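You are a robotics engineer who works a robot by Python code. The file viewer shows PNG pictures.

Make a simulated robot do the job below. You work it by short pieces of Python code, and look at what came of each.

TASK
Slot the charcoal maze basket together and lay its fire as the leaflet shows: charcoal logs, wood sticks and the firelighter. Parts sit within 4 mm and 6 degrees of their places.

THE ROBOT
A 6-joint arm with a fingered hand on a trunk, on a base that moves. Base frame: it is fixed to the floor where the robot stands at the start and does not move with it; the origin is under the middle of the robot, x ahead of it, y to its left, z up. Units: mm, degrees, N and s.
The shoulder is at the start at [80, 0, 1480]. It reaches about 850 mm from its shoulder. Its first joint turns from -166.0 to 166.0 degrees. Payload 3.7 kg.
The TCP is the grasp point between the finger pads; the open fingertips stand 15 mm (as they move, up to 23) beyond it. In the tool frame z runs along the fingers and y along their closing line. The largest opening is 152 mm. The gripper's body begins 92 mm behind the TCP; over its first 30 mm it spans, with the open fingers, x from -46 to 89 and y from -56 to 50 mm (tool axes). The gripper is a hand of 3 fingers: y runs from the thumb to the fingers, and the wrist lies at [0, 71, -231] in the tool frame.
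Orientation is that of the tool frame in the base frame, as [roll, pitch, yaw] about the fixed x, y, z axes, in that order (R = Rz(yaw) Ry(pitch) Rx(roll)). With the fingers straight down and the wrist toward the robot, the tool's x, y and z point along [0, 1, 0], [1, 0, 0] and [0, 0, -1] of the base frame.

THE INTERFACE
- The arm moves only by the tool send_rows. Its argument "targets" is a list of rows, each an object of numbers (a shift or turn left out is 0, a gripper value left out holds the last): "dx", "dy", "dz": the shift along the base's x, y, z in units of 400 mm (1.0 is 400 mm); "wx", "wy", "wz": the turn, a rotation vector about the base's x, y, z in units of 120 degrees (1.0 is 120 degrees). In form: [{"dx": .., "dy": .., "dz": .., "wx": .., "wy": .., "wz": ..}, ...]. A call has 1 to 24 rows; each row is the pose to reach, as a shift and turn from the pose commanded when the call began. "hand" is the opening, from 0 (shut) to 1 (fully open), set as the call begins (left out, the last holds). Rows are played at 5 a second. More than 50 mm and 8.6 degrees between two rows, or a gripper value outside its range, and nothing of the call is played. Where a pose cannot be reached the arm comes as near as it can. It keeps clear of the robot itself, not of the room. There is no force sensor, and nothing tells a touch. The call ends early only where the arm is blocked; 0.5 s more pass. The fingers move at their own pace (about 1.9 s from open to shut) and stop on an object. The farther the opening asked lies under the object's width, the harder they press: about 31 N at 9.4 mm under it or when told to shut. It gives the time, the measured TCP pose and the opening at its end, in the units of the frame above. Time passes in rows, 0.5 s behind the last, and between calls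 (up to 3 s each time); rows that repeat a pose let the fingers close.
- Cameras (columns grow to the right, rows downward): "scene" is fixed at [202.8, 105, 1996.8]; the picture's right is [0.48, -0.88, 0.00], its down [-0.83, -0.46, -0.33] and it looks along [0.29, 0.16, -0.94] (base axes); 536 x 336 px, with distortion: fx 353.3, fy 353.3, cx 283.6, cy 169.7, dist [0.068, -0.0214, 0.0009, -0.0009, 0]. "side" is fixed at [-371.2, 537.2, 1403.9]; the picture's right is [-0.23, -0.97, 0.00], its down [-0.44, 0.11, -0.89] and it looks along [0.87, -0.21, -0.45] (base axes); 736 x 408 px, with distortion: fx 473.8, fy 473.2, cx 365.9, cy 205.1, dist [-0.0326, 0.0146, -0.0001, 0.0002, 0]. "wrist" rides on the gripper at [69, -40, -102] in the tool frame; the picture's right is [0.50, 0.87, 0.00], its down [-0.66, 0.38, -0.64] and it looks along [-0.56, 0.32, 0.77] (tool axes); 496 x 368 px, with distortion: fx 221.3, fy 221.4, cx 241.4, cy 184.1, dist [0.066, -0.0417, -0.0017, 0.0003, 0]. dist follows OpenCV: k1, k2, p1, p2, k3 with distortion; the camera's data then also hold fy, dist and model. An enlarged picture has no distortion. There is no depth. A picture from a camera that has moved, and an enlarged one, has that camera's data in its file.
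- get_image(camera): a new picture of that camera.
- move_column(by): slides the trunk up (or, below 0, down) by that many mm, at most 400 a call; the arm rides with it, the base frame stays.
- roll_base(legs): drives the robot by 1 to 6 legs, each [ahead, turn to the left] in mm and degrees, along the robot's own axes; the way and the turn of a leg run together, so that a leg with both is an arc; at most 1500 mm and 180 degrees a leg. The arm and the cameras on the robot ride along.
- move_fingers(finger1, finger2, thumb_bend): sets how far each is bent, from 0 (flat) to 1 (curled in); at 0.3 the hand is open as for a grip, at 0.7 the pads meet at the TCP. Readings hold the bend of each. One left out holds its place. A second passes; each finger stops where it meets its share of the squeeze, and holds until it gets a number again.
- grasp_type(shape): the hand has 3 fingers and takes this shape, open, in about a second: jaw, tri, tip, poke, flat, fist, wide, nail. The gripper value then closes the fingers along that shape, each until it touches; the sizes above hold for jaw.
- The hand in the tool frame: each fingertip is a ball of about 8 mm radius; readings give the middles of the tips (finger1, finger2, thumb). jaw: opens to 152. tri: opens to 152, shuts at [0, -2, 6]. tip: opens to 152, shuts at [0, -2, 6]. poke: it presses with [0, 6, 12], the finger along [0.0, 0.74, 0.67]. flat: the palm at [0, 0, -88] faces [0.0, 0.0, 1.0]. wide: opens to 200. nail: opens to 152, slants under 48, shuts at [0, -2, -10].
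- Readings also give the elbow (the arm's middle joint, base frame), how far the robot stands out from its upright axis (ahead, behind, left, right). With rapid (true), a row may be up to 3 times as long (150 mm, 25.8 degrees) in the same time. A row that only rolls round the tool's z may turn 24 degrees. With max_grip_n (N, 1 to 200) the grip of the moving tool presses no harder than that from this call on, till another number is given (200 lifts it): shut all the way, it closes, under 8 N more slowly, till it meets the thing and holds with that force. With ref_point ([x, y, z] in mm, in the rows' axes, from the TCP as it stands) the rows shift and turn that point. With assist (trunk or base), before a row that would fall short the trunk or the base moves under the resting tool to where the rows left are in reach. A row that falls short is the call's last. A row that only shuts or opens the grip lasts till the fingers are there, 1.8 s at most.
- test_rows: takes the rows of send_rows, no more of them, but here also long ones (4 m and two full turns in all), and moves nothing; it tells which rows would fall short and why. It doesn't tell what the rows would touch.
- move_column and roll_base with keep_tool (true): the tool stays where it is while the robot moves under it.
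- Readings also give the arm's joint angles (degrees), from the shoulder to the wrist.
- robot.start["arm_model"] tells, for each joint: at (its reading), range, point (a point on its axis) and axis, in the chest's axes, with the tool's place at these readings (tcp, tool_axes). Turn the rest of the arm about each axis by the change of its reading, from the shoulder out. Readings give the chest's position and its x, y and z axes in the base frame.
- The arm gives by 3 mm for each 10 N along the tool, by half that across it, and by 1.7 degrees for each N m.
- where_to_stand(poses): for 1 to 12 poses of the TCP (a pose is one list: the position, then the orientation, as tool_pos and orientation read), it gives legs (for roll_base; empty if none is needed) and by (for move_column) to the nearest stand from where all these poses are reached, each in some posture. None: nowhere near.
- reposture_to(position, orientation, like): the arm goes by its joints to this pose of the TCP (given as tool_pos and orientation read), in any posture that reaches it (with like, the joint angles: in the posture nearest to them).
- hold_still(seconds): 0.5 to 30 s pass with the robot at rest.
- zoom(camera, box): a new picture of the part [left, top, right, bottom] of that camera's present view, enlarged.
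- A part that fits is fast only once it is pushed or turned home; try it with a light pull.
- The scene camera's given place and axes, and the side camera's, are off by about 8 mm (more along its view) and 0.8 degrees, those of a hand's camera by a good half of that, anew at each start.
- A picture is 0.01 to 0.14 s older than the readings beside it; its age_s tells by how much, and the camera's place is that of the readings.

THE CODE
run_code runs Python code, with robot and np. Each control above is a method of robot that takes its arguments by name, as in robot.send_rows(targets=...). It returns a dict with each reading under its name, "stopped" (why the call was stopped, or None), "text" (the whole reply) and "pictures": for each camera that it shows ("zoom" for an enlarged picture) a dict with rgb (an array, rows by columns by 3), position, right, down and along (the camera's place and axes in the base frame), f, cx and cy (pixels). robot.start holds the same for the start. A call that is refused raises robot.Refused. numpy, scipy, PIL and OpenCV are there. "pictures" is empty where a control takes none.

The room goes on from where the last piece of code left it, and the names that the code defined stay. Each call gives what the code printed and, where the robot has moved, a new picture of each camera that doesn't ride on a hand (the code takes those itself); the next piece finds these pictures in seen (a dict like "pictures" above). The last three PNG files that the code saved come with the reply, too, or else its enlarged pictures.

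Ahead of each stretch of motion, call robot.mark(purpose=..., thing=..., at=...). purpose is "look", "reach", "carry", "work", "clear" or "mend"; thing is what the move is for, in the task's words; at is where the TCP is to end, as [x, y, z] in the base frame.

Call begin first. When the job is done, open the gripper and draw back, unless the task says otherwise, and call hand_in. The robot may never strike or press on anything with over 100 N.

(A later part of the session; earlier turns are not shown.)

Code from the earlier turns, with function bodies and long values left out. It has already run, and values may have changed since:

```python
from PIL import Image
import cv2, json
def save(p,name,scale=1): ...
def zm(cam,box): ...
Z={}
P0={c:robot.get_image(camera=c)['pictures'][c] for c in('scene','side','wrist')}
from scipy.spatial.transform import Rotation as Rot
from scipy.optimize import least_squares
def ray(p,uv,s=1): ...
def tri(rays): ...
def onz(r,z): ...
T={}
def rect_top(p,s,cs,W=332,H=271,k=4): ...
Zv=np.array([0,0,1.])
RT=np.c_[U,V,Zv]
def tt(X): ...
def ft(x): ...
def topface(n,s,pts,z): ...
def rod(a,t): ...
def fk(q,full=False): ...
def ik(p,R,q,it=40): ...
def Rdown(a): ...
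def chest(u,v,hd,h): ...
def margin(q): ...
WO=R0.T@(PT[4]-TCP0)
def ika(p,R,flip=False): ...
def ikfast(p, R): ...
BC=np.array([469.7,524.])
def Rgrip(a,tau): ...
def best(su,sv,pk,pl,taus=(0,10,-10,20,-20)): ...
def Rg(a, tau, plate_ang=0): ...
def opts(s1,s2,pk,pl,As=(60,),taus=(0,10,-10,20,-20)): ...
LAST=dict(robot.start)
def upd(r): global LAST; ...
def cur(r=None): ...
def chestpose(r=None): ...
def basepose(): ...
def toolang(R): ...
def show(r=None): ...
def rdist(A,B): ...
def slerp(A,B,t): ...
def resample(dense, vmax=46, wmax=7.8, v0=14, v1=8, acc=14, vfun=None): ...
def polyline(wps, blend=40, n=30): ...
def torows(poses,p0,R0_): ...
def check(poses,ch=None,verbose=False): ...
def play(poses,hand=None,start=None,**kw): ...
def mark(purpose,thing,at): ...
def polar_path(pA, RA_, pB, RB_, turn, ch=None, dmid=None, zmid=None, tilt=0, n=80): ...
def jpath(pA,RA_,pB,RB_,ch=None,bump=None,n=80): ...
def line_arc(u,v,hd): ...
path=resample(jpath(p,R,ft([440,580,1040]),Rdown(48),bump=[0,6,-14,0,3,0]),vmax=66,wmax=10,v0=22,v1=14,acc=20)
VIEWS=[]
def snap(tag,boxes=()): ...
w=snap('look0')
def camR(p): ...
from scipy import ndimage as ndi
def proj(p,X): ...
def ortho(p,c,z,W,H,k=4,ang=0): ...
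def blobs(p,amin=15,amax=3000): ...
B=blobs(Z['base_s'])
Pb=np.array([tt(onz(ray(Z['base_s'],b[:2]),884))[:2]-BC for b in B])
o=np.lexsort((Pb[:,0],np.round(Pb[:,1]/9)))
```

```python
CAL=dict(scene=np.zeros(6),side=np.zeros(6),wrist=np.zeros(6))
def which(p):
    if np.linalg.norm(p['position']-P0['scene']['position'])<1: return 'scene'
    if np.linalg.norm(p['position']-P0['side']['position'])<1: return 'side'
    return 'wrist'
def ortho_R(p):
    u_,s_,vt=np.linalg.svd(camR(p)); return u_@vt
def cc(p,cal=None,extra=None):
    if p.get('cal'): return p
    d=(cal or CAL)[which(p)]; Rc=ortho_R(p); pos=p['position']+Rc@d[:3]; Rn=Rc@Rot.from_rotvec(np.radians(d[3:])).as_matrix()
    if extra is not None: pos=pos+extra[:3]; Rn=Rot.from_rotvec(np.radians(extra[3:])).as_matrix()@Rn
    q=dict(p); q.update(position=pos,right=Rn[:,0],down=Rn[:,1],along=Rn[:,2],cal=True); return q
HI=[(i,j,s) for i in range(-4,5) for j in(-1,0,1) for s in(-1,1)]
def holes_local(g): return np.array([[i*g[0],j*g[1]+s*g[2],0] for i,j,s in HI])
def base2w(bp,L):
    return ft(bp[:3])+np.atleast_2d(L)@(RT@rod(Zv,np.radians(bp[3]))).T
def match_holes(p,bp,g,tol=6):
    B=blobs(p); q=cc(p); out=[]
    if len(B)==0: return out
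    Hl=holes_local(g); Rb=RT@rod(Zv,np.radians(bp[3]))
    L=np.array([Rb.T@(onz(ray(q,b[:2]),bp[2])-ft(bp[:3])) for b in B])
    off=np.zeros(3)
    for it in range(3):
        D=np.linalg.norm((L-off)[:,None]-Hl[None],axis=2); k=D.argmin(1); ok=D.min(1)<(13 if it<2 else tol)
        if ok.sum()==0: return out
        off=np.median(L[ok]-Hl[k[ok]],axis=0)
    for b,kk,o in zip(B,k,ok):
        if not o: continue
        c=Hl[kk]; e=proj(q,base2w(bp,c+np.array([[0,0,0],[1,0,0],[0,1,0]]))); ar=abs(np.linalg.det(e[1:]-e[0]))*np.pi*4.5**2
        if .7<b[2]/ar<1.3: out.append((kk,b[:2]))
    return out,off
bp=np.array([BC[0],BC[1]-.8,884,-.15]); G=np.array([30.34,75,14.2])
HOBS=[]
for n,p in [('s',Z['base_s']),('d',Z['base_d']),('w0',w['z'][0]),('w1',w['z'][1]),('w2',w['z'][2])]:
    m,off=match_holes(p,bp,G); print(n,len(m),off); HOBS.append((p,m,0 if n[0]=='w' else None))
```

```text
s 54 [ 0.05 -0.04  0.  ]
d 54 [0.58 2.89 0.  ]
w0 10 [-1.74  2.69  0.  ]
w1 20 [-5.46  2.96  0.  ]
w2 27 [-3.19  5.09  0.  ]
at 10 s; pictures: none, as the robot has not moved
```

```python
def px(uv,s): return (np.array(uv,float)+.5)/s-.5
FANG={'f1':30,'f2':150,'th':-90}
def cap(f,r,z,h):
    a=np.radians(FANG[f]); return np.array([r*np.cos(a)-h*np.sin(a),r*np.sin(a)+h*np.cos(a),z])
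# lateral sign: +h is counter-clockwise about tool z
CAPS=[(Z['hand_d'],px((549,526),2),'th',0,-1),(Z['hand_d'],px((615,622),2),'th',1,-1),(Z['hand_d'],px((857,549),2),'f2',0,1),(Z['hand_d'],px((808,657),2),'f2',1,1),
(Z['hand_s'],px((345,437),2.5),'th',0,-1),(Z['hand_s'],px((392,517),2.5),'th',1,-1),(Z['hand_s'],px((544,691),2.5),'f2',0,1),(Z['hand_s'],px((507,706),2.5),'f2',1,1),
(w['full'],px((224,327),2),'th',0,1),(w['full'],px((375,298),2),'th',1,1),(w['full'],px((726,338),2),'f1',0,-1),(w['full'],px((607,278),2),'f1',1,-1)]
RACKP={'p1L':((188,218),(249,443)),'p1R':((1037,50),(913,48)),'p2L':((194,322),(322,490)),'p2R':((1052,150),(982,76)),'p3L':((273,412),(471,496)),'p3R':((998,266),(1013,131)),
'p4L':((279,522),(553,549)),'p4R':((1013,371),(1091,163)),'p5L':((360,618),(706,557)),'p5R':((960,492),(1132,228)),'p6L':((368,732),(799,611)),'p6R':((974,603),(1218,264))}
RK=list(RACKP); pt0,Rt0=cur(w['r'])
def unpack(x):
    return dict(scene=x[0:6],side=x[6:12],wrist=x[12:18]),x[18:22],x[22:25],x[25:31].reshape(2,3),x[31],x[32:56].reshape(12,2),x[56:62]
def res(x,fixscale=None):
    cal,bp_,g,cp,zt,rp,ex=unpack(x); out=[]
    for c in('scene','side'): out+=[cal[c][:3]/[6,6,10],cal[c][3:]/.6]
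    out+=[cal['wrist'][:3]/[3,3,4],cal['wrist'][3:]/.35,ex[:3]/.3,ex[3:]/.06]
    Hw=base2w(bp_,holes_local(g))
    for p,m,vi in HOBS:
        q=cc(p,cal,ex if vi is not None else None); out.append((proj(q,Hw[[k for k,_ in m]])-np.array([u for _,u in m])).ravel()/.3)
    for p,uv,f,j,sg in CAPS:
        X=pt0+Rt0@cap(f,cp[j,0],cp[j,1],sg*cp[j,2]); out.append((proj(cc(p,cal),X)[0]-uv)/1.2)
    for k,xy in zip(RK,rp):
        X=ft([*xy,zt]); out+=[(proj(cc(Z['rack_s'],cal),X)[0]-px(RACKP[k][0],2.5))/.7,(proj(cc(Z['rack_d'],cal),X)[0]-px(RACKP[k][1],2))/.7]
    if fixscale: out.append([(g[0]-fixscale)/.005])
    return np.concatenate(out)
x0=np.r_[np.zeros(18),bp,G,[50,-38,9,31,-10,8],951,np.array([tt(T[k])[:2] for k in RK]).ravel(),np.zeros(6)]
for fs in(None,30):
    s=least_squares(res,x0,args=(fs,),x_scale='jac'); cal,bp_,g,cp,zt,rp,ex=unpack(s.x); sd=np.sqrt(np.diag(np.linalg.inv(s.jac.T@s.jac)))
    print('cost',s.cost*2,len(s.fun));print(cal);print('bp',bp_,sd[18:22],'g',g,sd[22:25]);print(cp,zt,ex)
    print('lens',[round(np.linalg.norm(rp[2*i+1]-rp[2*i]),1) for i in range(6)],[( (rp[2*i+1]+rp[2*i])/2).round(1).tolist() for i in range(6)])
    print('caps res',s.fun[-48-24-(1 if fs else 0):-48-(1 if fs else 0)])
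```

```text
cost 946.1452582730501 426
{'scene': array([-3.22, -3.95,  9.52, -0.35,  0.05, -0.17]), 'side': array([-3.44,  3.83, -2.61, -0.16,  0.13, -0.04]), 'wrist': array([ 0.54,  1.47, -0.65, -0.01,  0.2 , -0.42])}
bp [466.63 523.62 878.11   0.09] [0.42 0.45 3.39 0.17] g [30.27 74.54 14.09] [0.18 0.44 0.08]
[[ 54.45 -42.57  10.22]
 [ 37.02  -9.65   8.11]] 943.8379969953504 [ 0.    0.27  0.04  0.01 -0.    0.01]
lens [np.float64(316.0), np.float64(315.3), np.float64(263.4), np.float64(263.6), np.float64(213.2), np.float64(212.6)] [[-241.6, 642.8], [-242.1, 602.6], [-242.5, 562.5], [-243.1, 522.0], [-243.5, 481.7], [-244.0, 441.6]]
caps res [ 2.23 -1.25 -4.97  4.35  2.07 -0.82 -1.73 -3.17  1.24  1.38 -2.82  0.97  0.    4.13  0.82 -5.49  3.3   1.34 -3.48 -4.2   2.57 -1.47 -3.51  4.99]
cost 948.40235856982 427
{'scene': array([-0.79, -5.15, 17.49, -0.34,  0.06, -0.14]), 'side': array([-2.08,  0.87,  7.54, -0.16,  0.15, -0.02]), 'wrist': array([ 0.55,  2.16, -0.39, -0.02,  0.18, -0.4 ])}
bp [466.34 524.08 880.71   0.06] [0.37 0.32 2.92 0.17] g [30.   73.89 13.96] [0.   0.05 0.02]
[[ 53.98 -43.38  10.16]
 [ 36.71 -10.75   8.06]] 945.8716806248176 [-0.01  0.28  0.04  0.01 -0.    0.01]
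lens [np.float64(313.2), np.float64(312.6), np.float64(261.1), np.float64(261.3), np.float64(211.3), np.float64(210.8)] [[-235.7, 642.5], [-236.1, 602.7], [-236.6, 563.0], [-237.2, 522.8], [-237.6, 482.8], [-238.1, 443.0]]
caps res [ 2.26 -1.23 -4.96  4.36  2.08 -0.82 -1.72 -3.17  1.24  1.39 -2.83  0.97  0.03  4.1   0.84 -5.51  3.31  1.38 -3.48 -4.19  2.59 -1.51 -3.49  4.96]
at 10 s; pictures: none, as the robot has not moved
```

```python
i=6+6+6+6
for p,m,vi in HOBS:
    r_=s.fun[i:i+2*len(m)]*.3; i+=2*len(m); print(len(m),np.sqrt((r_**2).mean()).round(2),np.abs(r_).max().round(2))
for k in range(4):
    X,e=tri([ray(cc(CAPS[k][0],cal),CAPS[k][1]),ray(cc(CAPS[k+4][0],cal),CAPS[k+4][1])]); L=Rt0.T@(X-pt0); a=np.radians(FANG[CAPS[k][2]])
    print(CAPS[k][2:],'r',(L[0]*np.cos(a)+L[1]*np.sin(a)).round(1),'h',(-L[0]*np.sin(a)+L[1]*np.cos(a)).round(1),'z',L[2].round(1),np.round(e,1))
for k in range(8,12):
    o,d=ray(cc(CAPS[k][0],cal),CAPS[k][1]); o=Rt0.T@(o-pt0);d=Rt0.T@d; a=np.radians(FANG[CAPS[k][2]]); n=np.array([-np.sin(a),np.cos(a),0]);e=np.array([np.cos(a),np.sin(a),0])
    for h in(8,10):
        t=(CAPS[k][4]*h-o@n)/(d@n); L=o+t*d; print(CAPS[k][2:],h,'r',(L@e).round(1),'z',L[2].round(1))
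def draw(p,segs=(),pts=(),s=2,name='a.png',col=(255,0,0)):
    im=np.array(Image.fromarray(p['rgb']).resize((int(p['rgb'].shape[1]*s),int(p['rgb'].shape[0]*s)),Image.LANCZOS)); q=cc(p)
    for a,b in segs:
        X=np.linspace(a,b,12)
        if ((X-q['position'])@q['along']).min()<5: continue
        uv=(proj(q,X)+.5)*s-.5
        if np.abs(uv).max()>2e4: continue
        cv2.polylines(im,[np.round(uv*16).astype(np.int32)],False,col,1,cv2.LINE_AA,4)
    for X in pts:
        uv=(proj(q,X)[0]+.5)*s-.5; cv2.circle(im,tuple(np.round(uv*16).astype(int).tolist()),48,(255,255,0),1,cv2.LINE_AA,4)
    if name: Image.fromarray(im).save(name)
    return im
CAL.update(cal)
tips=[pt0+Rt0@np.array(t) for t in w['r']['fingertips']]
w['z'].append(zm('wrist',[150,110,340,250]))
draw(Z['hand_d'],pts=tips,name='a.png');draw(w['z'][-1],pts=tips,name='b.png')
```

```text
54 0.07 0.2
54 0.06 0.14
10 0.23 0.32
20 0.32 1.41
27 1.04 6.45
('th', 0, -1) r 55.2 h -9.0 z -42.4 [0.1 0.1]
('th', 1, -1) r 34.4 h -8.4 z -13.9 [0.9 0.9]
('f2', 0, 1) r 50.8 h 9.1 z -42.2 [0.7 0.7]
('f2', 1, 1) r 40.0 h 9.1 z -9.3 [0.8 0.8]
('th', 0, 1) 8 r 55.8 z -41.1
('th', 0, 1) 10 r 55.3 z -43.2
('th', 1, 1) 8 r 34.1 z -13.0
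('th', 1, 1) 10 r 34.3 z -16.1
('f1', 0, -1) 8 r 53.4 z -41.4
('f1', 0, -1) 10 r 52.9 z -43.5
('f1', 1, -1) 8 r 39.5 z -7.4
('f1', 1, -1) 10 r 39.5 z -10.6
at 10 s; pictures: a.png, b.png
```

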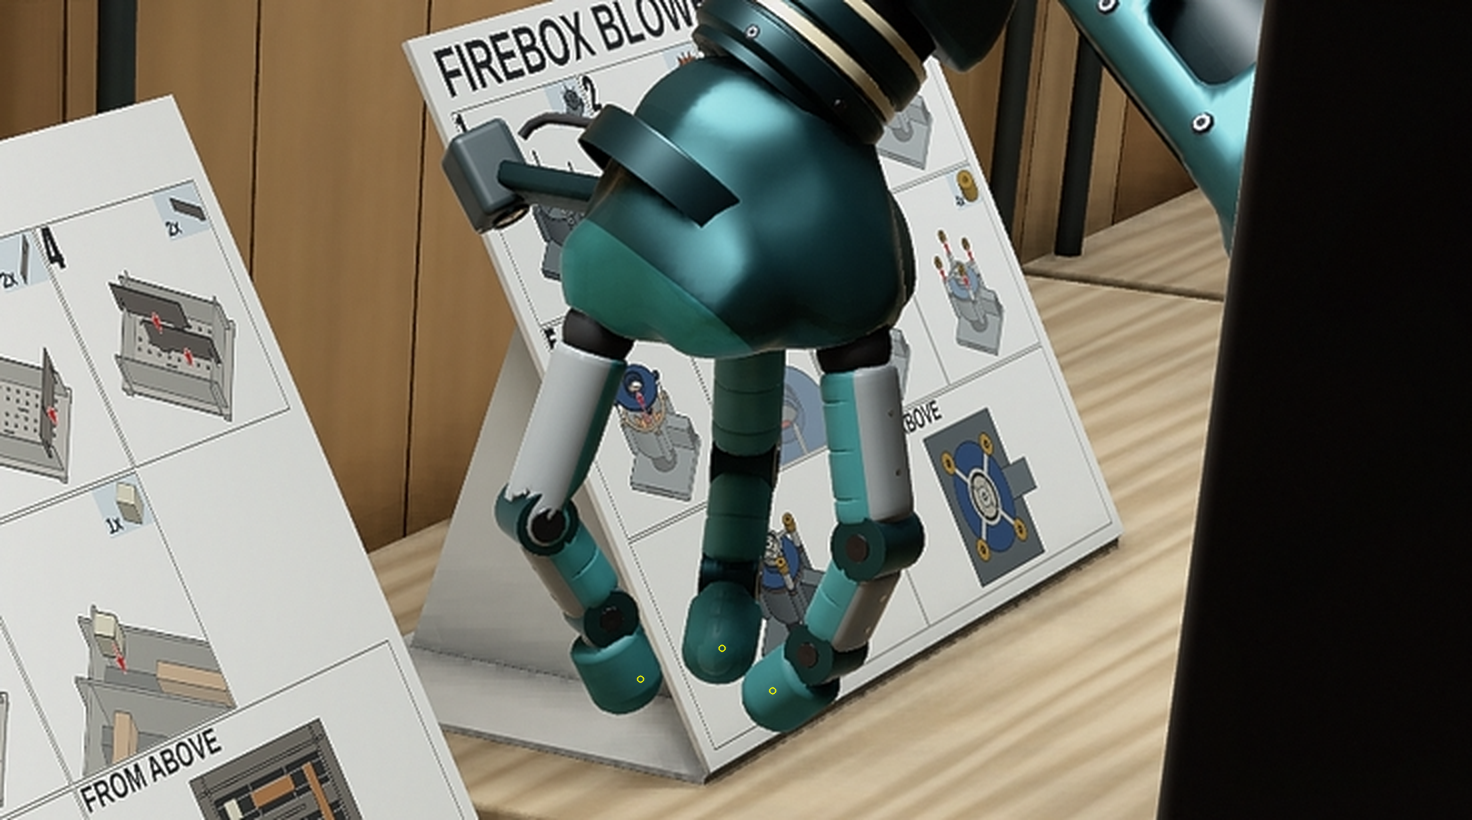

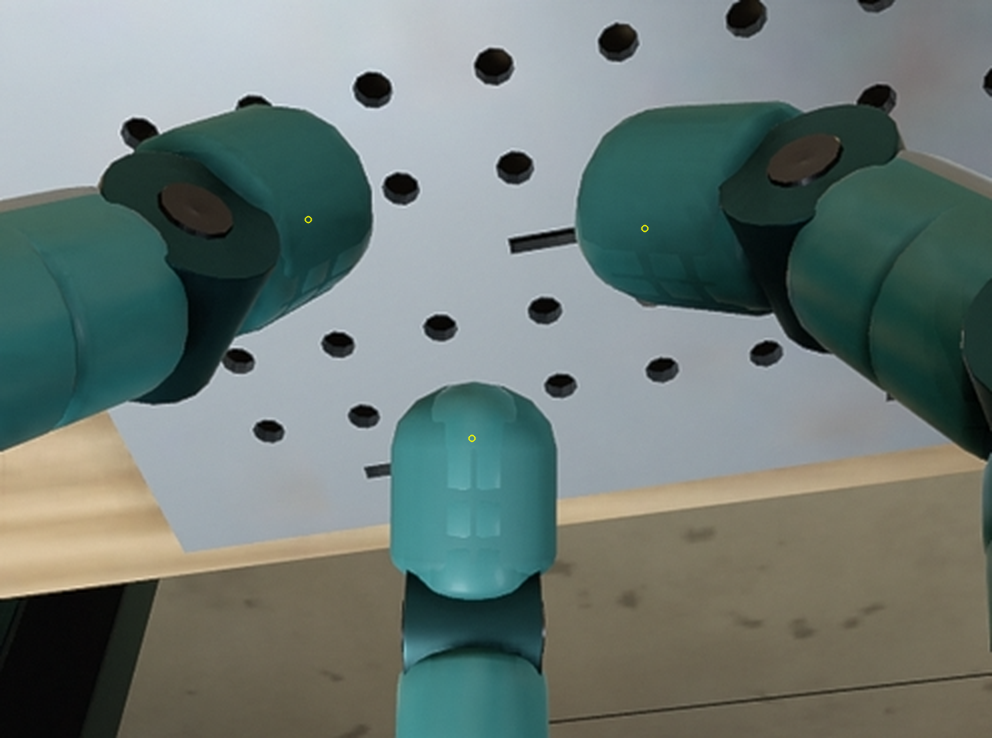

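```python
def unpack(x):
    return dict(scene=x[0:6],side=x[6:12],wrist=x[12:18]),x[18:22],x[22:25],x[25:34],x[34],x[35:59].reshape(12,2),x[59:65]
def res(x,fixscale=None):
    cal,bp_,g,cp,zt,rp,ex=unpack(x); out=[]
    for c in('scene','side'): out+=[cal[c][:3]/[6,6,10],cal[c][3:]/.6]
    out+=[cal['wrist'][:3]/[3,3,4],cal['wrist'][3:]/.35,ex[:3]/.3,ex[3:]/.06]
    Hw=base2w(bp_,holes_local(g))
    for p,m,vi in HOBS:
        q=cc(p,cal,ex if vi is not None else None); out.append((proj(q,Hw[[k for k,_ in m]])-np.array([u for _,u in m])).ravel()/(.15 if vi is None else .3))
    for p,uv,f,j,sg in CAPS:
        i=(0 if f=='th' else 4)+2*j
        X=pt0+Rt0@cap(f,cp[i],cp[i+1],sg*cp[8]); out.append((proj(cc(p,cal),X)[0]-uv)/.8)
    for k,xy in zip(RK,rp):
        X=ft([*xy,zt]); out+=[(proj(cc(Z['rack_s'],cal),X)[0]-px(RACKP[k][0],2.5))/.7,(proj(cc(Z['rack_d'],cal),X)[0]-px(RACKP[k][1],2))/.7]
    if fixscale: out.append([(g[0]-fixscale)/.005])
    return np.concatenate(out)
x0=np.r_[np.zeros(18),bp,G,[55,-42,34,-14,52,-42,40,-9,9],951,np.array([tt(T[k])[:2] for k in RK]).ravel(),np.zeros(6)]
for fs in(None,30):
    s=least_squares(res,x0,args=(fs,),x_scale='jac',loss='soft_l1'); cal,bp_,g,cp,zt,rp,ex=unpack(s.x); sd=np.sqrt(np.diag(np.linalg.inv(s.jac.T@s.jac)))
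    print('cost',s.cost*2,len(s.fun));print(cal);print('bp',bp_,sd[18:22],'g',g,sd[22:25]);print(cp,zt,ex)
    print('lens',[float(round(np.linalg.norm(rp[2*i+1]-rp[2*i]),1)) for i in range(6)],[( (rp[2*i+1]+rp[2*i])/2).round(1).tolist() for i in range(6)])
CAL.update(cal); BP=bp_.copy(); G=g.copy(); BC=BP[:2].copy()
picks={f'p{i+1}':tuple((rp[2*i+1]+rp[2*i])/2) for i in range(6)}
def mg(su,sv,xy,a,tau,zs):
    c,Rc=chest(su,sv-80,90,1480); R=Rc.T@Rgrip(a,tau)
    return int(min(ikfast(Rc.T@(ft([*xy,z])-c),R)[0] for z in zs))
PL={'back':(0,111),'front':(0,-111),'left':(-137,0),'right':(137,0),'dback':(-51,37),'dfront':(51,-37)}
for sv in(330,370,410):
  for su in(130,170,210):
    o=[]
    for pk,pl,a,a2,zh in[('p1','back',180,0,975),('p2','front',180,0,975),('p3','left',180,270,1020),('p4','right',0,270,1020),('p6','dfront',180,0,1020),('p6','dfront',0,180,1020)]:
        b=max((min(mg(su,sv,picks[pk],a,t,(938,985)),mg(su,sv,BC+PL[pl],a2,t,(942,zh)))-abs(t)*.01,t) for t in(0,10,15,20,-10,-20))
        o.append((pl,round(b[0]),b[1]))
    print(su,sv,o)
```

```text
cost 165.4093219361866 426
{'scene': array([-2.2 , -4.52, 10.04, -0.37,  0.02, -0.1 ]), 'side': array([-3.56,  3.27, -2.42, -0.18,  0.16,  0.02]), 'wrist': array([ 0.46,  1.43, -0.03, -0.03,  0.2 , -0.34])}
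bp [466.54 523.16 878.17   0.02] [0.79 0.63 3.86 0.19] g [30.22 74.53 14.09] [0.21 0.52 0.1 ]
[ 55.56 -41.51  34.38 -13.28  53.07 -41.7   39.94  -8.29   9.25] 944.0565293230936 [-0.    0.26  0.12  0.01  0.01 -0.  ]
lens [316.0, 315.3, 263.4, 263.6, 213.2, 212.6] [[-241.1, 643.1], [-241.6, 602.9], [-242.0, 562.9], [-242.7, 522.3], [-243.1, 482.0], [-243.7, 441.9]]
cost 166.48916587348563 427
{'scene': array([-0.27, -5.49, 16.92, -0.37,  0.02, -0.07]), 'side': array([-2.58,  1.06,  6.11, -0.18,  0.18,  0.03]), 'wrist': array([ 0.41,  1.81,  0.37, -0.03,  0.19, -0.32])}
bp [466.24 523.58 880.05  -0.01] [0.74 0.48 3.35 0.18] g [30.   73.99 13.99] [0.01 0.05 0.01]
[ 55.23 -41.94  34.22 -13.93  52.63 -42.09  39.6   -8.92   9.22] 945.4709040644522 [-0.01  0.26  0.13  0.01  0.01 -0.  ]
lens [313.7, 313.0, 261.5, 261.7, 211.6, 211.0] [[-236.2, 643.0], [-236.7, 603.1], [-237.2, 563.3], [-237.9, 523.1], [-238.3, 483.0], [-238.8, 443.2]]
130 330 [('back', 0, 10), ('front', -1, 20), ('left', -1, 20), ('right', 17, 0), ('dfront', 4, 20), ('dfront', -1, -20)]
170 330 [('back', 1, 20), ('front', 4, 20), ('left', 2, 15), ('right', 18, 0), ('dfront', 7, 20), ('dfront', -5, -20)]
210 330 [('back', -20, 20), ('front', 2, 20), ('left', 1, 10), ('right', 19, 0), ('dfront', 11, 20), ('dfront', -9, -20)]
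130 370 [('back', -1, 20), ('front', -1, 20), ('left', 0, 20), ('right', 12, 0), ('dfront', 7, 20), ('dfront', 0, -20)]
170 370 [('back', 4, 20), ('front', 3, 20), ('left', 3, 20), ('right', 13, 10), ('dfront', 10, 20), ('dfront', -2, -20)]
210 370 [('back', 2, 20), ('front', 8, 20), ('left', 3, 10), ('right', 14, 0), ('dfront', 14, 20), ('dfront', -6, -20)]
130 410 [('back', -1, 20), ('front', 0, 20), ('left', 1, 20), ('right', 7, 10), ('dfront', 11, 20), ('dfront', 3, -20)]
170 410 [('back', 3, 20), ('front', 3, 20), ('left', 5, 20), ('right', 8, 10), ('dfront', 14, 20), ('dfront', 0, -20)]
210 410 [('back', 8, 20), ('front', 8, 20), ('left', 6, 10), ('right', 9, 10), ('dfront', 17, 20), ('dfront', -2, -20)]
at 10 s; pictures: none, as the robot has not moved
```

```python
sd_=cc(seen['side']); c,Rc=chestpose()
for z in(1000,1050,1100,1150,1200):
    print(z,[ (Rc.T@(onz(ray(sd_,p),z)-c))[:2].round(0).tolist() for p in[(477,198),(618,232),(644,221)]])
def plane_view(p,o,ex,ez,W,H,k=4):
    xs=(np.arange(int(W*k))-W*k/2+.5)/k; ys=-(np.arange(int(H*k))-H*k/2+.5)/k; X,Y=np.meshgrid(xs,ys)
    P=o+X.reshape(-1,1)*ex+Y.reshape(-1,1)*ez; uv=proj(cc(p),P).astype('f4').reshape(*X.shape,2)
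    return cv2.remap(p['rgb'],uv[...,0],uv[...,1],cv2.INTER_CUBIC)
def gam(im,g=.55): return (255*(im/255.)**g).astype('u1')
Z['rack_d2']=zm('side',[135,290,290,405]);Z['rack_d3']=zm('side',[255,225,375,385])
Z['rack_s2']=zm('scene',[100,175,170,260]);Z['rack_s3']=zm('scene',[160,160,230,250])
Image.fromarray(gam(Z['rack_d2']['rgb'])).resize((1472,820),Image.LANCZOS).save('a.png')
Image.fromarray(gam(Z['rack_s3']['rgb'])).resize((1340,830),Image.LANCZOS).save('b.png')
ex=ft([np.cos(np.radians(-.6)),np.sin(np.radians(-.6)),0])
ims=[gam(plane_view(Z[n],ft([picks[k][0],picks[k][1]-2,910]),ex,Zv,340,100)) for k,n in[('p6','rack_d'),('p4','rack_d'),('p1','rack_s')]]
Image.fromarray(np.vstack(ims)).save('c.png')
```

```text
1000 [[-86.0, 167.0], [-30.0, -75.0], [42.0, -94.0]]
1050 [[-177.0, 115.0], [-129.0, -97.0], [-65.0, -114.0]]
1100 [[-268.0, 63.0], [-227.0, -118.0], [-172.0, -133.0]]
1150 [[-360.0, 11.0], [-325.0, -140.0], [-280.0, -152.0]]
1200 [[-451.0, -41.0], [-423.0, -162.0], [-387.0, -172.0]]
at 10 s; pictures: a.png, b.png, c.png
```

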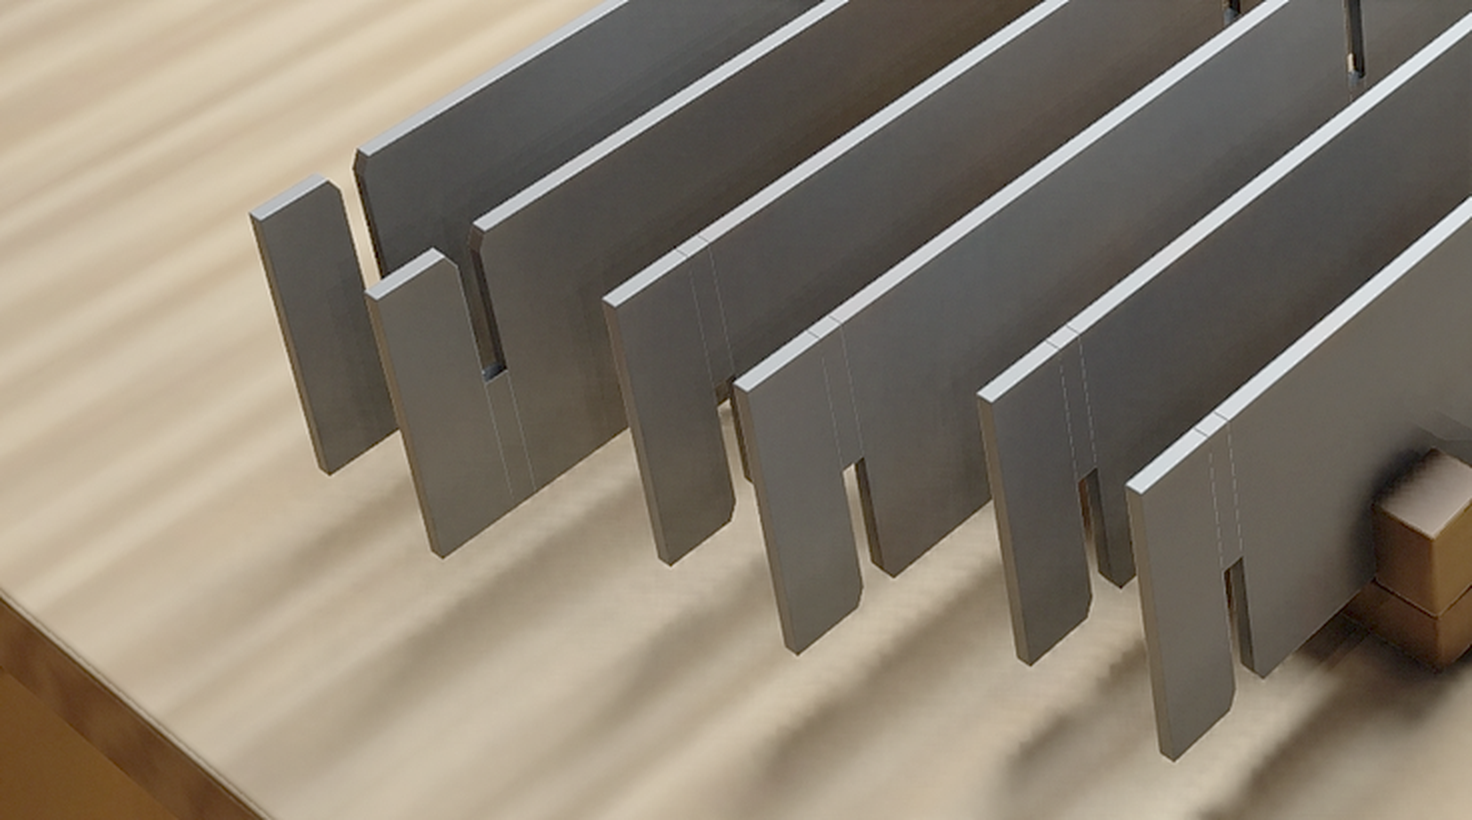

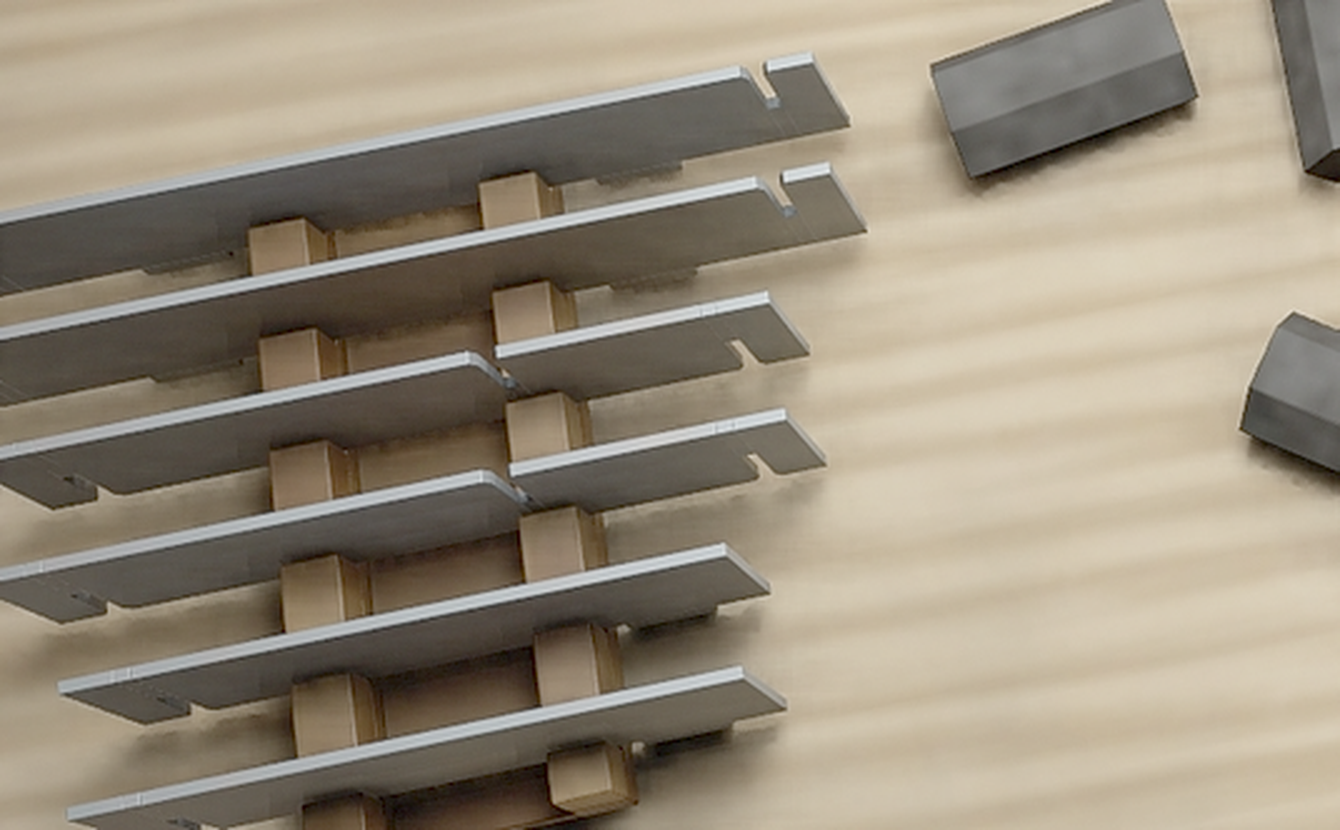

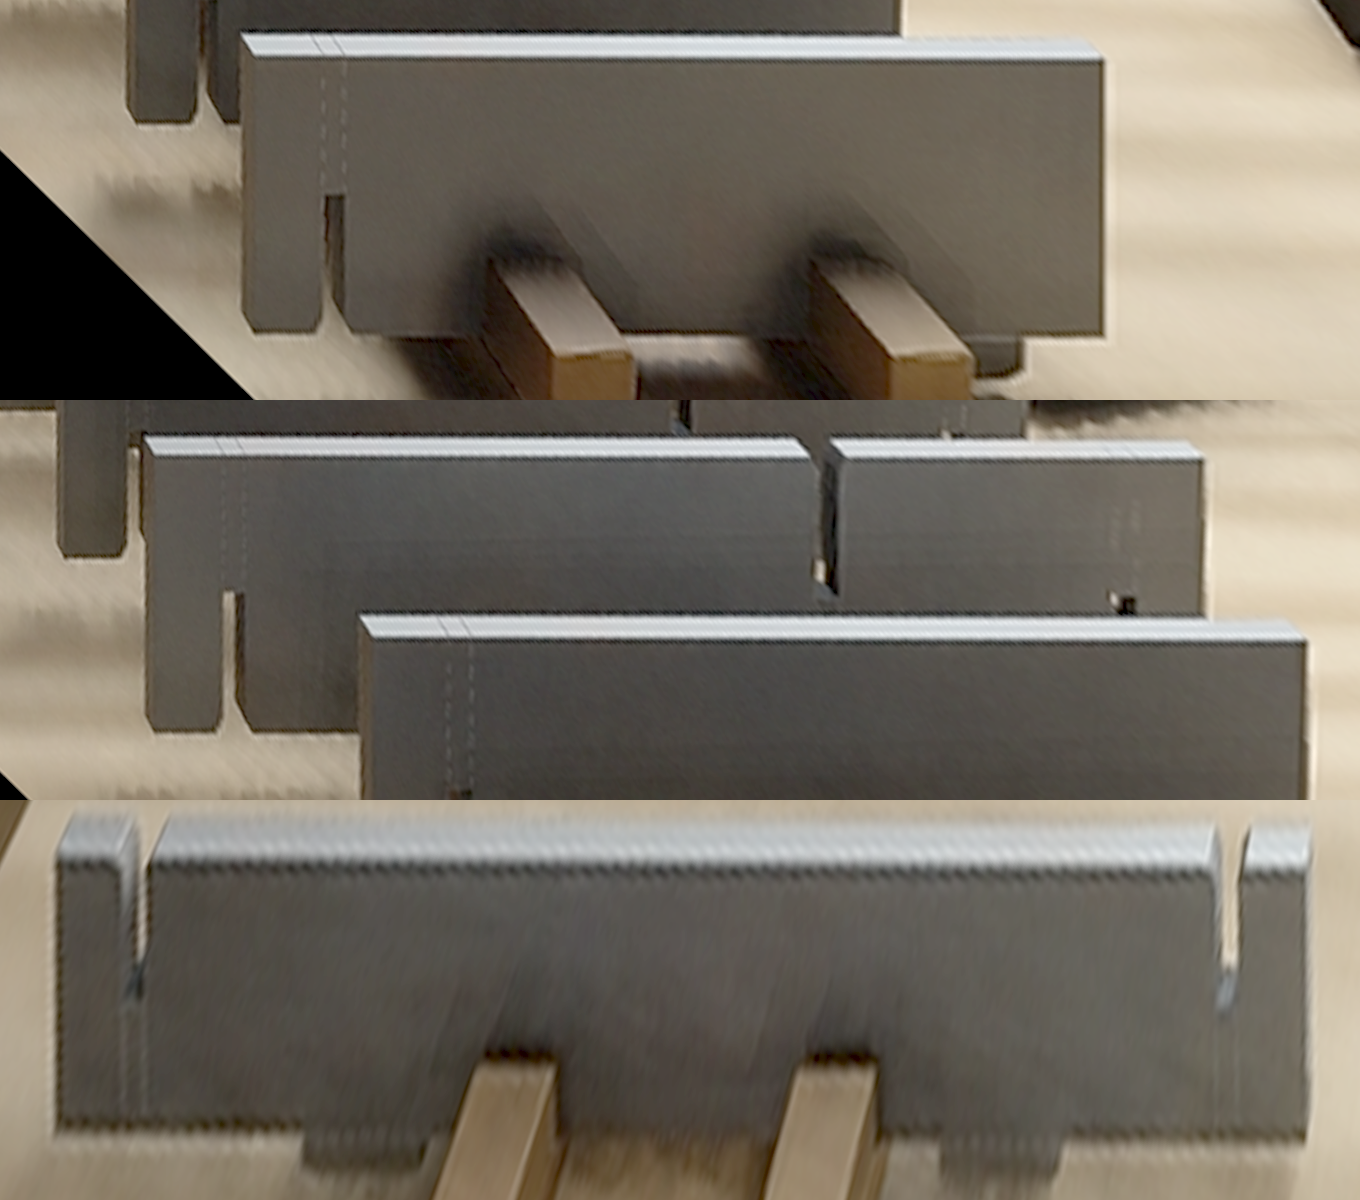

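```python
def turn_line(u,v,hd):
    u0,v0,h0=basepose(); cd=np.degrees(np.arctan2(v-v0,u-u0)); L=np.hypot(u-u0,v-v0); h1=2*cd-hd
    return [[0.,float(h1-h0)],[float(L),float(hd-h1)]]
PANG=-0.65
def plate_grip(xy,ang,a,tau,ztop,depth=14,yoff=-4.3,dx=0):
    R=Rgrip(a+ang,tau); P=ft([xy[0]+dx,xy[1],ztop-depth])
    return P-R@np.array([0,yoff,6.]),R
pg,Rg1=plate_grip(picks['p1'],PANG,180,20,945.5)
mark('reach','long wall 1',pg)
legs=turn_line(210,330,90); print(legs)
r=upd(robot.roll_base(legs=legs)); show()
p,R=cur(); path=resample(polyline([(p,R),(pg+Zv*45,Rg1)]))
print(len(path),check(path,verbose=True),check([(pg,Rg1)]))
```

```text
[[0.0, 92.72054694047758], [138.22553008527217, 7.1115269443755835]]
t 15.5 tcp [-217.4  491.6 1039.3] a 149.35 lean [0.24, 0.21] w 28.8 q [-68.6, 22.7, 0.0, 95.6, 40.7, -105.0, 116.6] base [207.5 332.3  91.5] h 1478.8
   tips [[18.4, 10.7, 4.9], [-19.1, 10.6, 6.0], [-0.1, -21.4, 6.1]] bend [0.63, 0.63, 0.63]
[-219.  506. 1034.] 152 9.9 [ -66.79   22.83   93.93   41.41 -105.13  111.07]
[-221.  529. 1026.] 156 9.4 [ -63.64   23.12   91.23   42.72 -105.57  102.29]
[-225.  559. 1015.] 162 8.8 [ -59.49   24.03   86.69   44.   -106.21   90.25]
[-228.  590. 1003.] 168 8.2 [ -55.33   25.71   80.68   44.65 -106.78   77.35]
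[-231.  618.  993.] 173 8.0 [ -51.8    27.96   73.94   44.56 -106.97   65.42]
[-233.  637.  986.] 177 8.2 [ -49.48   30.02   68.31   44.09 -106.76   56.88]
[-234.  647.  982.] 179 8.5 [ -48.25   31.37   64.79   43.68 -106.47   52.06]
7 (np.float64(8.0), np.float64(12.9)) (np.float64(16.5), 0)
at 16 s; pictures: scene, side
```

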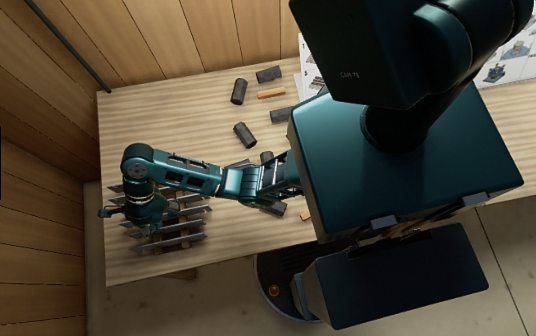

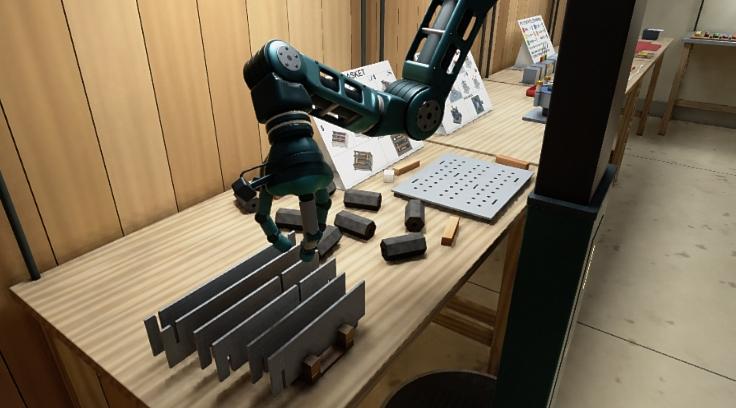

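```python
from matplotlib.path import Path as MPath
```

```text
Traceback (most recent call last):
  File "code28", line 2, in <module>
    from matplotlib.path import Path as MPath
ModuleNotFoundError: No module named 'matplotlib'
at 16 s; pictures: none, as the robot has not moved
```

```python
w1=snap('rack0'); save(w1['full'],'a.png',2); print(LAST['chest axes'])
```

```text
[[0.7285, 0.685, -0.0003], [-0.685, 0.7285, -0.0003], [0.0, 0.0004, 1.0]]
at 16 s; pictures: a.png
```

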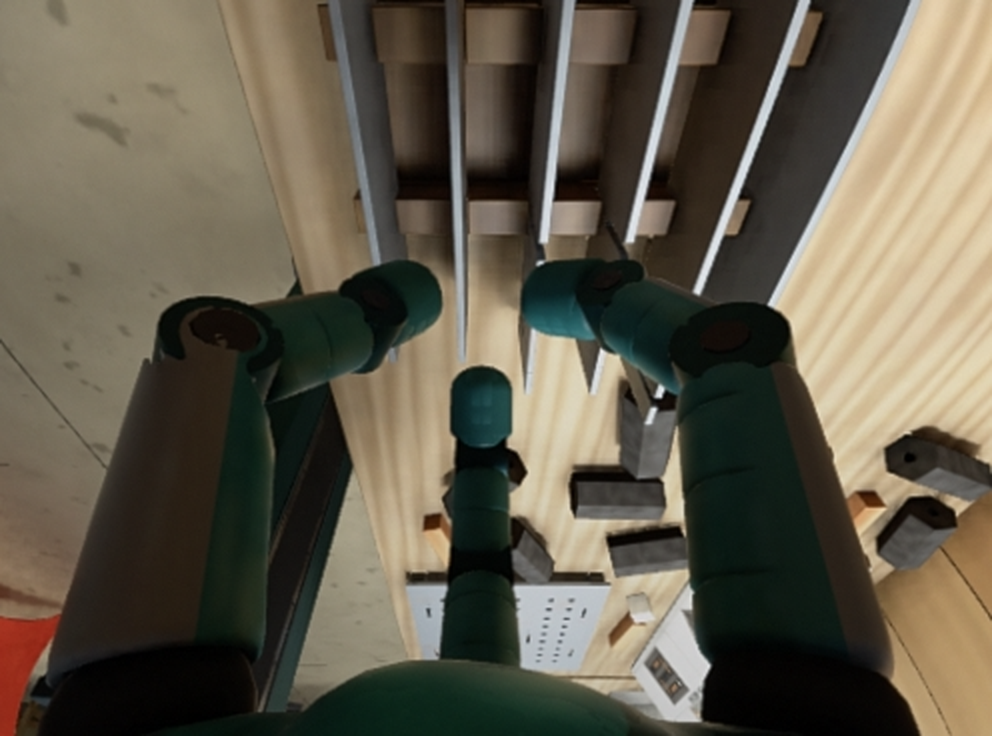

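```python
def inpoly(P,poly):
    x,y=P[:,0][:,None],P[:,1][:,None]; a=poly[None]; b=np.roll(poly,-1,0)[None]
    c=((a[...,1]>y)!=(b[...,1]>y))&(x<(b[...,0]-a[...,0])*(y-a[...,1])/(b[...,1]-a[...,1]+1e-12)+a[...,0])
    return c.sum(1)%2==1
class Prism:
    # polygon (counter-clockwise) in local x,z, extruded over y in [-t/2,t/2]
    def __init__(s,poly,t,step=3,skip=0.8):
        s.poly=np.array(poly,float);s.t=t;P=[];D=[];N1=[];N2=[];s.segs=[];n=len(poly);ny=np.array([0,1.,0])
        def add(A,B,n1,n2):
            L=np.linalg.norm(B-A); s.segs.append((A,B))
            if L<2*skip+.5: return
            for f in np.linspace(skip/L,1-skip/L,max(2,int(L/step))) if L>5 else [.5]: P.append(A+(B-A)*f);D.append((B-A)/L);N1.append(n1);N2.append(n2)
        ns=[]
        for i in range(n):
            a,b=s.poly[i],s.poly[(i+1)%n]; d=(b-a)/np.linalg.norm(b-a); ns.append(np.array([d[1],0,-d[0]]))
        for i in range(n):
            a,b=s.poly[i],s.poly[(i+1)%n]
            for sg in(-1,1): add(np.array([a[0],sg*t/2,a[1]]),np.array([b[0],sg*t/2,b[1]]),ns[i],sg*ny)
            add(np.array([a[0],-t/2,a[1]]),np.array([a[0],t/2,a[1]]),ns[i],ns[i-1])
        s.P,s.D,s.N1,s.N2=map(np.array,(P,D,N1,N2))
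    def hides(s,pose,X,cam,eps=.6):
        p,R=pose; L=(X-p)@R; C=R.T@(cam-p); d=C-L; d=d/np.linalg.norm(d,axis=1)[:,None]; hid=np.zeros(len(X),bool)
        for y in np.linspace(-s.t/2+.15,s.t/2-.15,3 if s.t<6 else 14):
            t=(y-L[:,1])/(d[:,1]+1e-12); Q=L+d*t[:,None]; hid|=(t>eps)&inpoly(Q[:,[0,2]],s.poly)
        return hid
HP=69.;SW=2.6;TAB=9.
def bslot(x): return [(x-SW-2.4,0),(x-SW,4),(x-SW,HP/2),(x+SW,HP/2),(x+SW,4),(x+SW+2.4,0)]
def tslot(x): return [(x+SW+2.4,HP),(x+SW,HP-4),(x+SW,HP/2),(x-SW,HP/2),(x-SW,HP-4),(x-SW-2.4,HP)]
def tab(x): return [(x-15,0),(x-15,-TAB+3),(x-12.5,-TAB),(x+12.5,-TAB),(x+15,-TAB+3),(x+15,0)]
def mk_models():
    global LONG,CROSS,DIV
    LONG=Prism([(-LL,0)]+tab(-80)+tab(80)+[(LL,0),(LL,HP)]+tslot(XS)+tslot(-XS)+[(-LL,HP)],4)
    CROSS=Prism([(-131,0)]+bslot(-111)+bslot(111)+[(131,0),(131,HP)]+tslot(37)+[(-131,HP)],4)
    DIV=Prism([(-LD,0)]+bslot(-LD+20)+tab(-LD+20+XS+20)+[(LD,0),(LD,HP),(-LD,HP)],4)
LL=156.5;XS=136.5;LD=105.75;mk_models()
def pose_t(u,v,z,ang): return ft([u,v,z]),RT@rod(Zv,np.radians(ang))
def finger_caps(r):
    p,R=cur(r); out=[]
    for f,t in zip(('f1','f2','th'),r['fingertips']):
        a=np.radians(FANG[f]); e=np.array([np.cos(a),np.sin(a),0]); rt=np.array(t)@e; k=rt-21.4
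        J=[(38,-88),(55.2+.3*k,-42),(34.2+.75*k,-14),(rt+1.5,t[2])] if f=='th' else [(38,-88),(52.6+.3*k,-42),(39.6+.75*k,-9),(rt+1.5,t[2])]
        J=[p+R@(e*x+np.array([0,0,z])) for x,z in J]; out+=[(J[i],J[i+1],12.5) for i in range(3)]
    out.append((p+R@np.array([0,0,-130.]),p+R@np.array([0,20,-160.]),50)); out.append((p+R@np.array([0,20,-160.]),p+R@WO,48))
    out.append((p+R@WO,np.array(r['elbow']),45)); c,Rc=chestpose(r); out.append((np.array(r['elbow']),c+Rc@np.array([80,0,0]),55))
    return out
def caps_hide(caps,X,cam):
    hid=np.zeros(len(X),bool); d=cam-X; Ln=np.linalg.norm(d,axis=1); d=d/Ln[:,None]
    for A,B,rad in caps:
        for f in np.linspace(0,1,max(2,int(np.linalg.norm(B-A)/(rad*.5)))):
            C=A+(B-A)*f; t=np.clip(((C-X)*d).sum(1),0,Ln)
            if np.linalg.norm(C-cam)<rad+2: continue
            hid|=np.linalg.norm(X+d*t[:,None]-C,axis=1)<rad
    return hid
def visible(model,pose,q,occ=(),caps=(),zmin=None,sel=None):
    p,R=pose; X=p+model.P@R.T; vd=q['position']-X; vd/=np.linalg.norm(vd,axis=1)[:,None]
    f1=((model.N1@R.T)*vd).sum(1);f2=((model.N2@R.T)*vd).sum(1); ok=(np.maximum(f1,f2)>.06)&(((X-q['position'])@q['along'])>20)
    if sel is not None: ok&=sel(model.P)
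    uv=proj(q,X); H,W=q['rgb'].shape[:2]; ok&=(uv[:,0]>4)&(uv[:,0]<W-5)&(uv[:,1]>4)&(uv[:,1]<H-5)
    if zmin is not None: ok&=X[:,2]>zmin
    i=np.where(ok)[0]
    if len(i):
        h=model.hides(pose,X[i],q['position']) if model.t<6 else np.zeros(len(i),bool)
        for m,ps in occ: h|=m.hides(ps,X[i],q['position'],1.5)
        if len(caps): h|=caps_hide(caps,X[i],q['position'])
        i=i[~h]
    return i
def imgf(q):
    if '_g' not in q:
        g=q['rgb'].astype('f4'); q['_g']=cv2.GaussianBlur(g,(0,0),.6)
    return q['_g']
def find_edges(q,X,D,rng,thr=3.):
    uv=proj(q,X); t=proj(q,X+D*.5)-uv; t/=np.linalg.norm(t,axis=1)[:,None]+1e-9; n=np.c_[-t[:,1],t[:,0]]
    o=np.arange(-rng-1,rng+1.01,.25); g=imgf(q); prof=0
    for a in(-1.2,0,1.2):
        S=uv[:,None]+n[:,None]*o[None,:,None]+t[:,None]*a
        prof=prof+cv2.remap(g,S[...,0].astype('f4'),S[...,1].astype('f4'),cv2.INTER_CUBIC,borderMode=cv2.BORDER_REPLICATE)/3
    gr=np.linalg.norm(prof[:,4:]-prof[:,:-4],axis=2)/1.73; oo=o[2:-2]
    pk=np.zeros_like(gr,bool); pk[:,1:-1]=(gr[:,1:-1]>=gr[:,:-2])&(gr[:,1:-1]>gr[:,2:])
    sc=np.where(pk,np.minimum(gr,40)**.7*np.exp(-.5*(oo/(rng*.8))**2),0); k=np.clip(sc.argmax(1),1,len(oo)-2); r_=np.arange(len(X))
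    a,b,c=gr[r_,k-1],gr[r_,k],gr[r_,k+1]; off=oo[k]+.25*np.clip(.5*(a-c)/(a-2*b+c-1e-9),-1,1)
    ok=(b>thr)&(sc.max(1)>0)
    return uv+n*off[:,None],n,ok
def apply(pose,x): return pose[0]+RT@x[:3],Rot.from_rotvec(RT@np.radians(x[3:])).as_matrix()@pose[1]
def fit(model,pose,views,prior=(5,5,5,3,3,3),occ=(),ranges=(2.5,1.5,.9,.6),zmin=None,sel=None,quiet=False,x0=None):
    # views: list of (picture, capsules, sigma in mm); search ranges in mm
    x=np.zeros(6) if x0 is None else np.array(x0,float); prior=np.maximum(np.array(prior,float),1e-3); views=[(cc(p),c,sg) for p,c,sg in views]
    for rg in ranges:
        ps=apply(pose,x); obs=[]
        for q,caps,sg in views:
            i=visible(model,ps,q,occ,caps,zmin,sel)
            if len(i)==0: obs.append(None);continue
            X=ps[0]+model.P[i]@ps[1].T; k=q['f']/np.median((X-q['position'])@q['along'])
            e,n,ok=find_edges(q,X,model.D[i]@ps[1].T,max(1.5,rg*k)); obs.append((q,model.P[i][ok],e[ok],n[ok],k,sg) if ok.sum()>1 else None)
        def rs(x,parts=False):
            p,R=apply(pose,x); o=[((proj(q,p+L@R.T)-e)*n).sum(1)/k/(sg if not parts else 1) for q,L,e,n,k,sg in filter(None,obs)]
            return o if parts else np.concatenate(o)
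        sc=max(1,rg/.6)
        def tot(x):
            r_=rs(x); c=1.5*sc; return np.r_[np.sign(r_)*c*np.sqrt(np.log1p((r_/c)**2))*.4,x/prior]
        s=least_squares(tot,x,x_scale=prior.clip(.01,1)); x=s.x
    sd=np.sqrt(np.diag(np.linalg.inv(s.jac.T@s.jac)))
    if not quiet: print('fit d',x.round(2),'sd',sd.round(2),'n/mad',[(len(o),round(float(np.median(np.abs(o))),2)) for o in rs(x,True)])
    return apply(pose,x)
def overlay(p,items,s=2,caps=(),occ=(),zmin=None,g=.7):
    q=cc(p); im=np.array(Image.fromarray(gam(p['rgb'],g)).resize((int(p['rgb'].shape[1]*s),int(p['rgb'].shape[0]*s)),Image.LANCZOS))
    for m,ps in items:
        i=visible(m,ps,q,[o for o in list(occ)+list(items) if o[1] is not ps],caps,zmin)
        if len(i)==0: continue
        for u_ in (proj(q,ps[0]+m.P[i]@ps[1].T)+.5)*s-.5: cv2.circle(im,tuple(np.round(u_*16).astype(int).tolist()),18,(255,0,0),-1,cv2.LINE_AA,4)
    return im
def sv_(im,name): Image.fromarray(im).save(name)
def pstr(ps):
    x=tt(ps[1][:,0]);z=tt(ps[1][:,2]); yaw=np.degrees(np.arctan2(x[1],x[0]))
    return 'uvz %s yaw %.2f pitch %.2f lean %.2f'%(tt(ps[0]).round(2),yaw,np.degrees(np.arcsin(x[2])),np.degrees(np.arcsin(ps[1][2,1])))
MOD={'p1':LONG,'p2':LONG,'p3':CROSS,'p4':CROSS,'p5':DIV,'p6':DIV}
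RP={k:pose_t(*picks[k],945.5-HP,PANG) for k in picks}
fixed=[(Z[n],(),.2) for n in('rack_s2','rack_s3','rack_d','rack_d2','rack_d3')]
for k in RP:
    RP[k]=fit(MOD[k],RP[k],fixed,occ=[(MOD[j],RP[j]) for j in RP if j!=k],ranges=(1.5,1,.7),prior=(2,2,2,1,.3,.5)); print(k,pstr(RP[k]))
its=[(MOD[k],RP[k]) for k in RP]
sv_(overlay(Z['rack_d'],its),'a.png')
w1['z']=[zm('wrist',[150,0,330,135]),zm('wrist',[290,0,470,150]),zm('wrist',[210,110,370,230]),zm('wrist',[195,275,315,345])]
sv_(overlay(w1['z'][1],its,caps=finger_caps(LAST)),'b.png');sv_(overlay(w1['z'][2],its,caps=finger_caps(LAST)),'c.png')
```

```text
fit d [-0.69 -1.09  1.24 -0.15 -0.19 -0.28] sd [0.05 0.05 0.06 0.05 0.03 0.02] n/mad [(241, 0.17), (325, 0.15), (325, 0.12), (138, 0.11), (216, 0.1)]
p1 uvz [-236.93  641.88  877.74] yaw -0.93 pitch 0.19 lean -0.14
fit d [-0.76 -1.17  1.23 -0.22 -0.13 -0.24] sd [0.05 0.05 0.06 0.05 0.03 0.02] n/mad [(322, 0.1), (339, 0.08), (328, 0.15), (158, 0.15), (280, 0.12)]
p2 uvz [-237.49  601.94  877.73] yaw -0.89 pitch 0.13 lean -0.22
fit d [-0.42 -0.93  1.08 -0.01 -0.09 -0.22] sd [0.05 0.06 0.06 0.06 0.04 0.02] n/mad [(339, 0.21), (364, 0.23), (293, 0.17), (148, 0.13), (295, 0.13)]
p3 uvz [-237.6   562.39  877.58] yaw -0.87 pitch 0.09 lean -0.01
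fit d [-0.33 -0.72  0.99 -0.12 -0.05 -0.19] sd [0.05 0.05 0.06 0.05 0.04 0.02] n/mad [(319, 0.17), (375, 0.19), (306, 0.15), (197, 0.1), (311, 0.13)]
p4 uvz [-238.19  522.36  877.49] yaw -0.84 pitch 0.05 lean -0.12
fit d [-0.72 -0.62  1.09 -0.07 -0.13 -0.24] sd [0.06 0.05 0.07 0.05 0.05 0.03] n/mad [(274, 0.15), (295, 0.17), (231, 0.1), (175, 0.07), (235, 0.07)]
p5 uvz [-239.03  482.4   877.59] yaw -0.89 pitch 0.13 lean -0.07
fit d [-0.94 -0.91  1.02 -0.23  0.03 -0.17] sd [0.07 0.05 0.07 0.04 0.05 0.02] n/mad [(260, 0.11), (241, 0.1), (275, 0.12), (146, 0.06), (254, 0.09)]
p6 uvz [-239.78  442.28  877.52] yaw -0.82 pitch -0.02 lean -0.23
at 16 s; pictures: a.png, b.png, c.png
```

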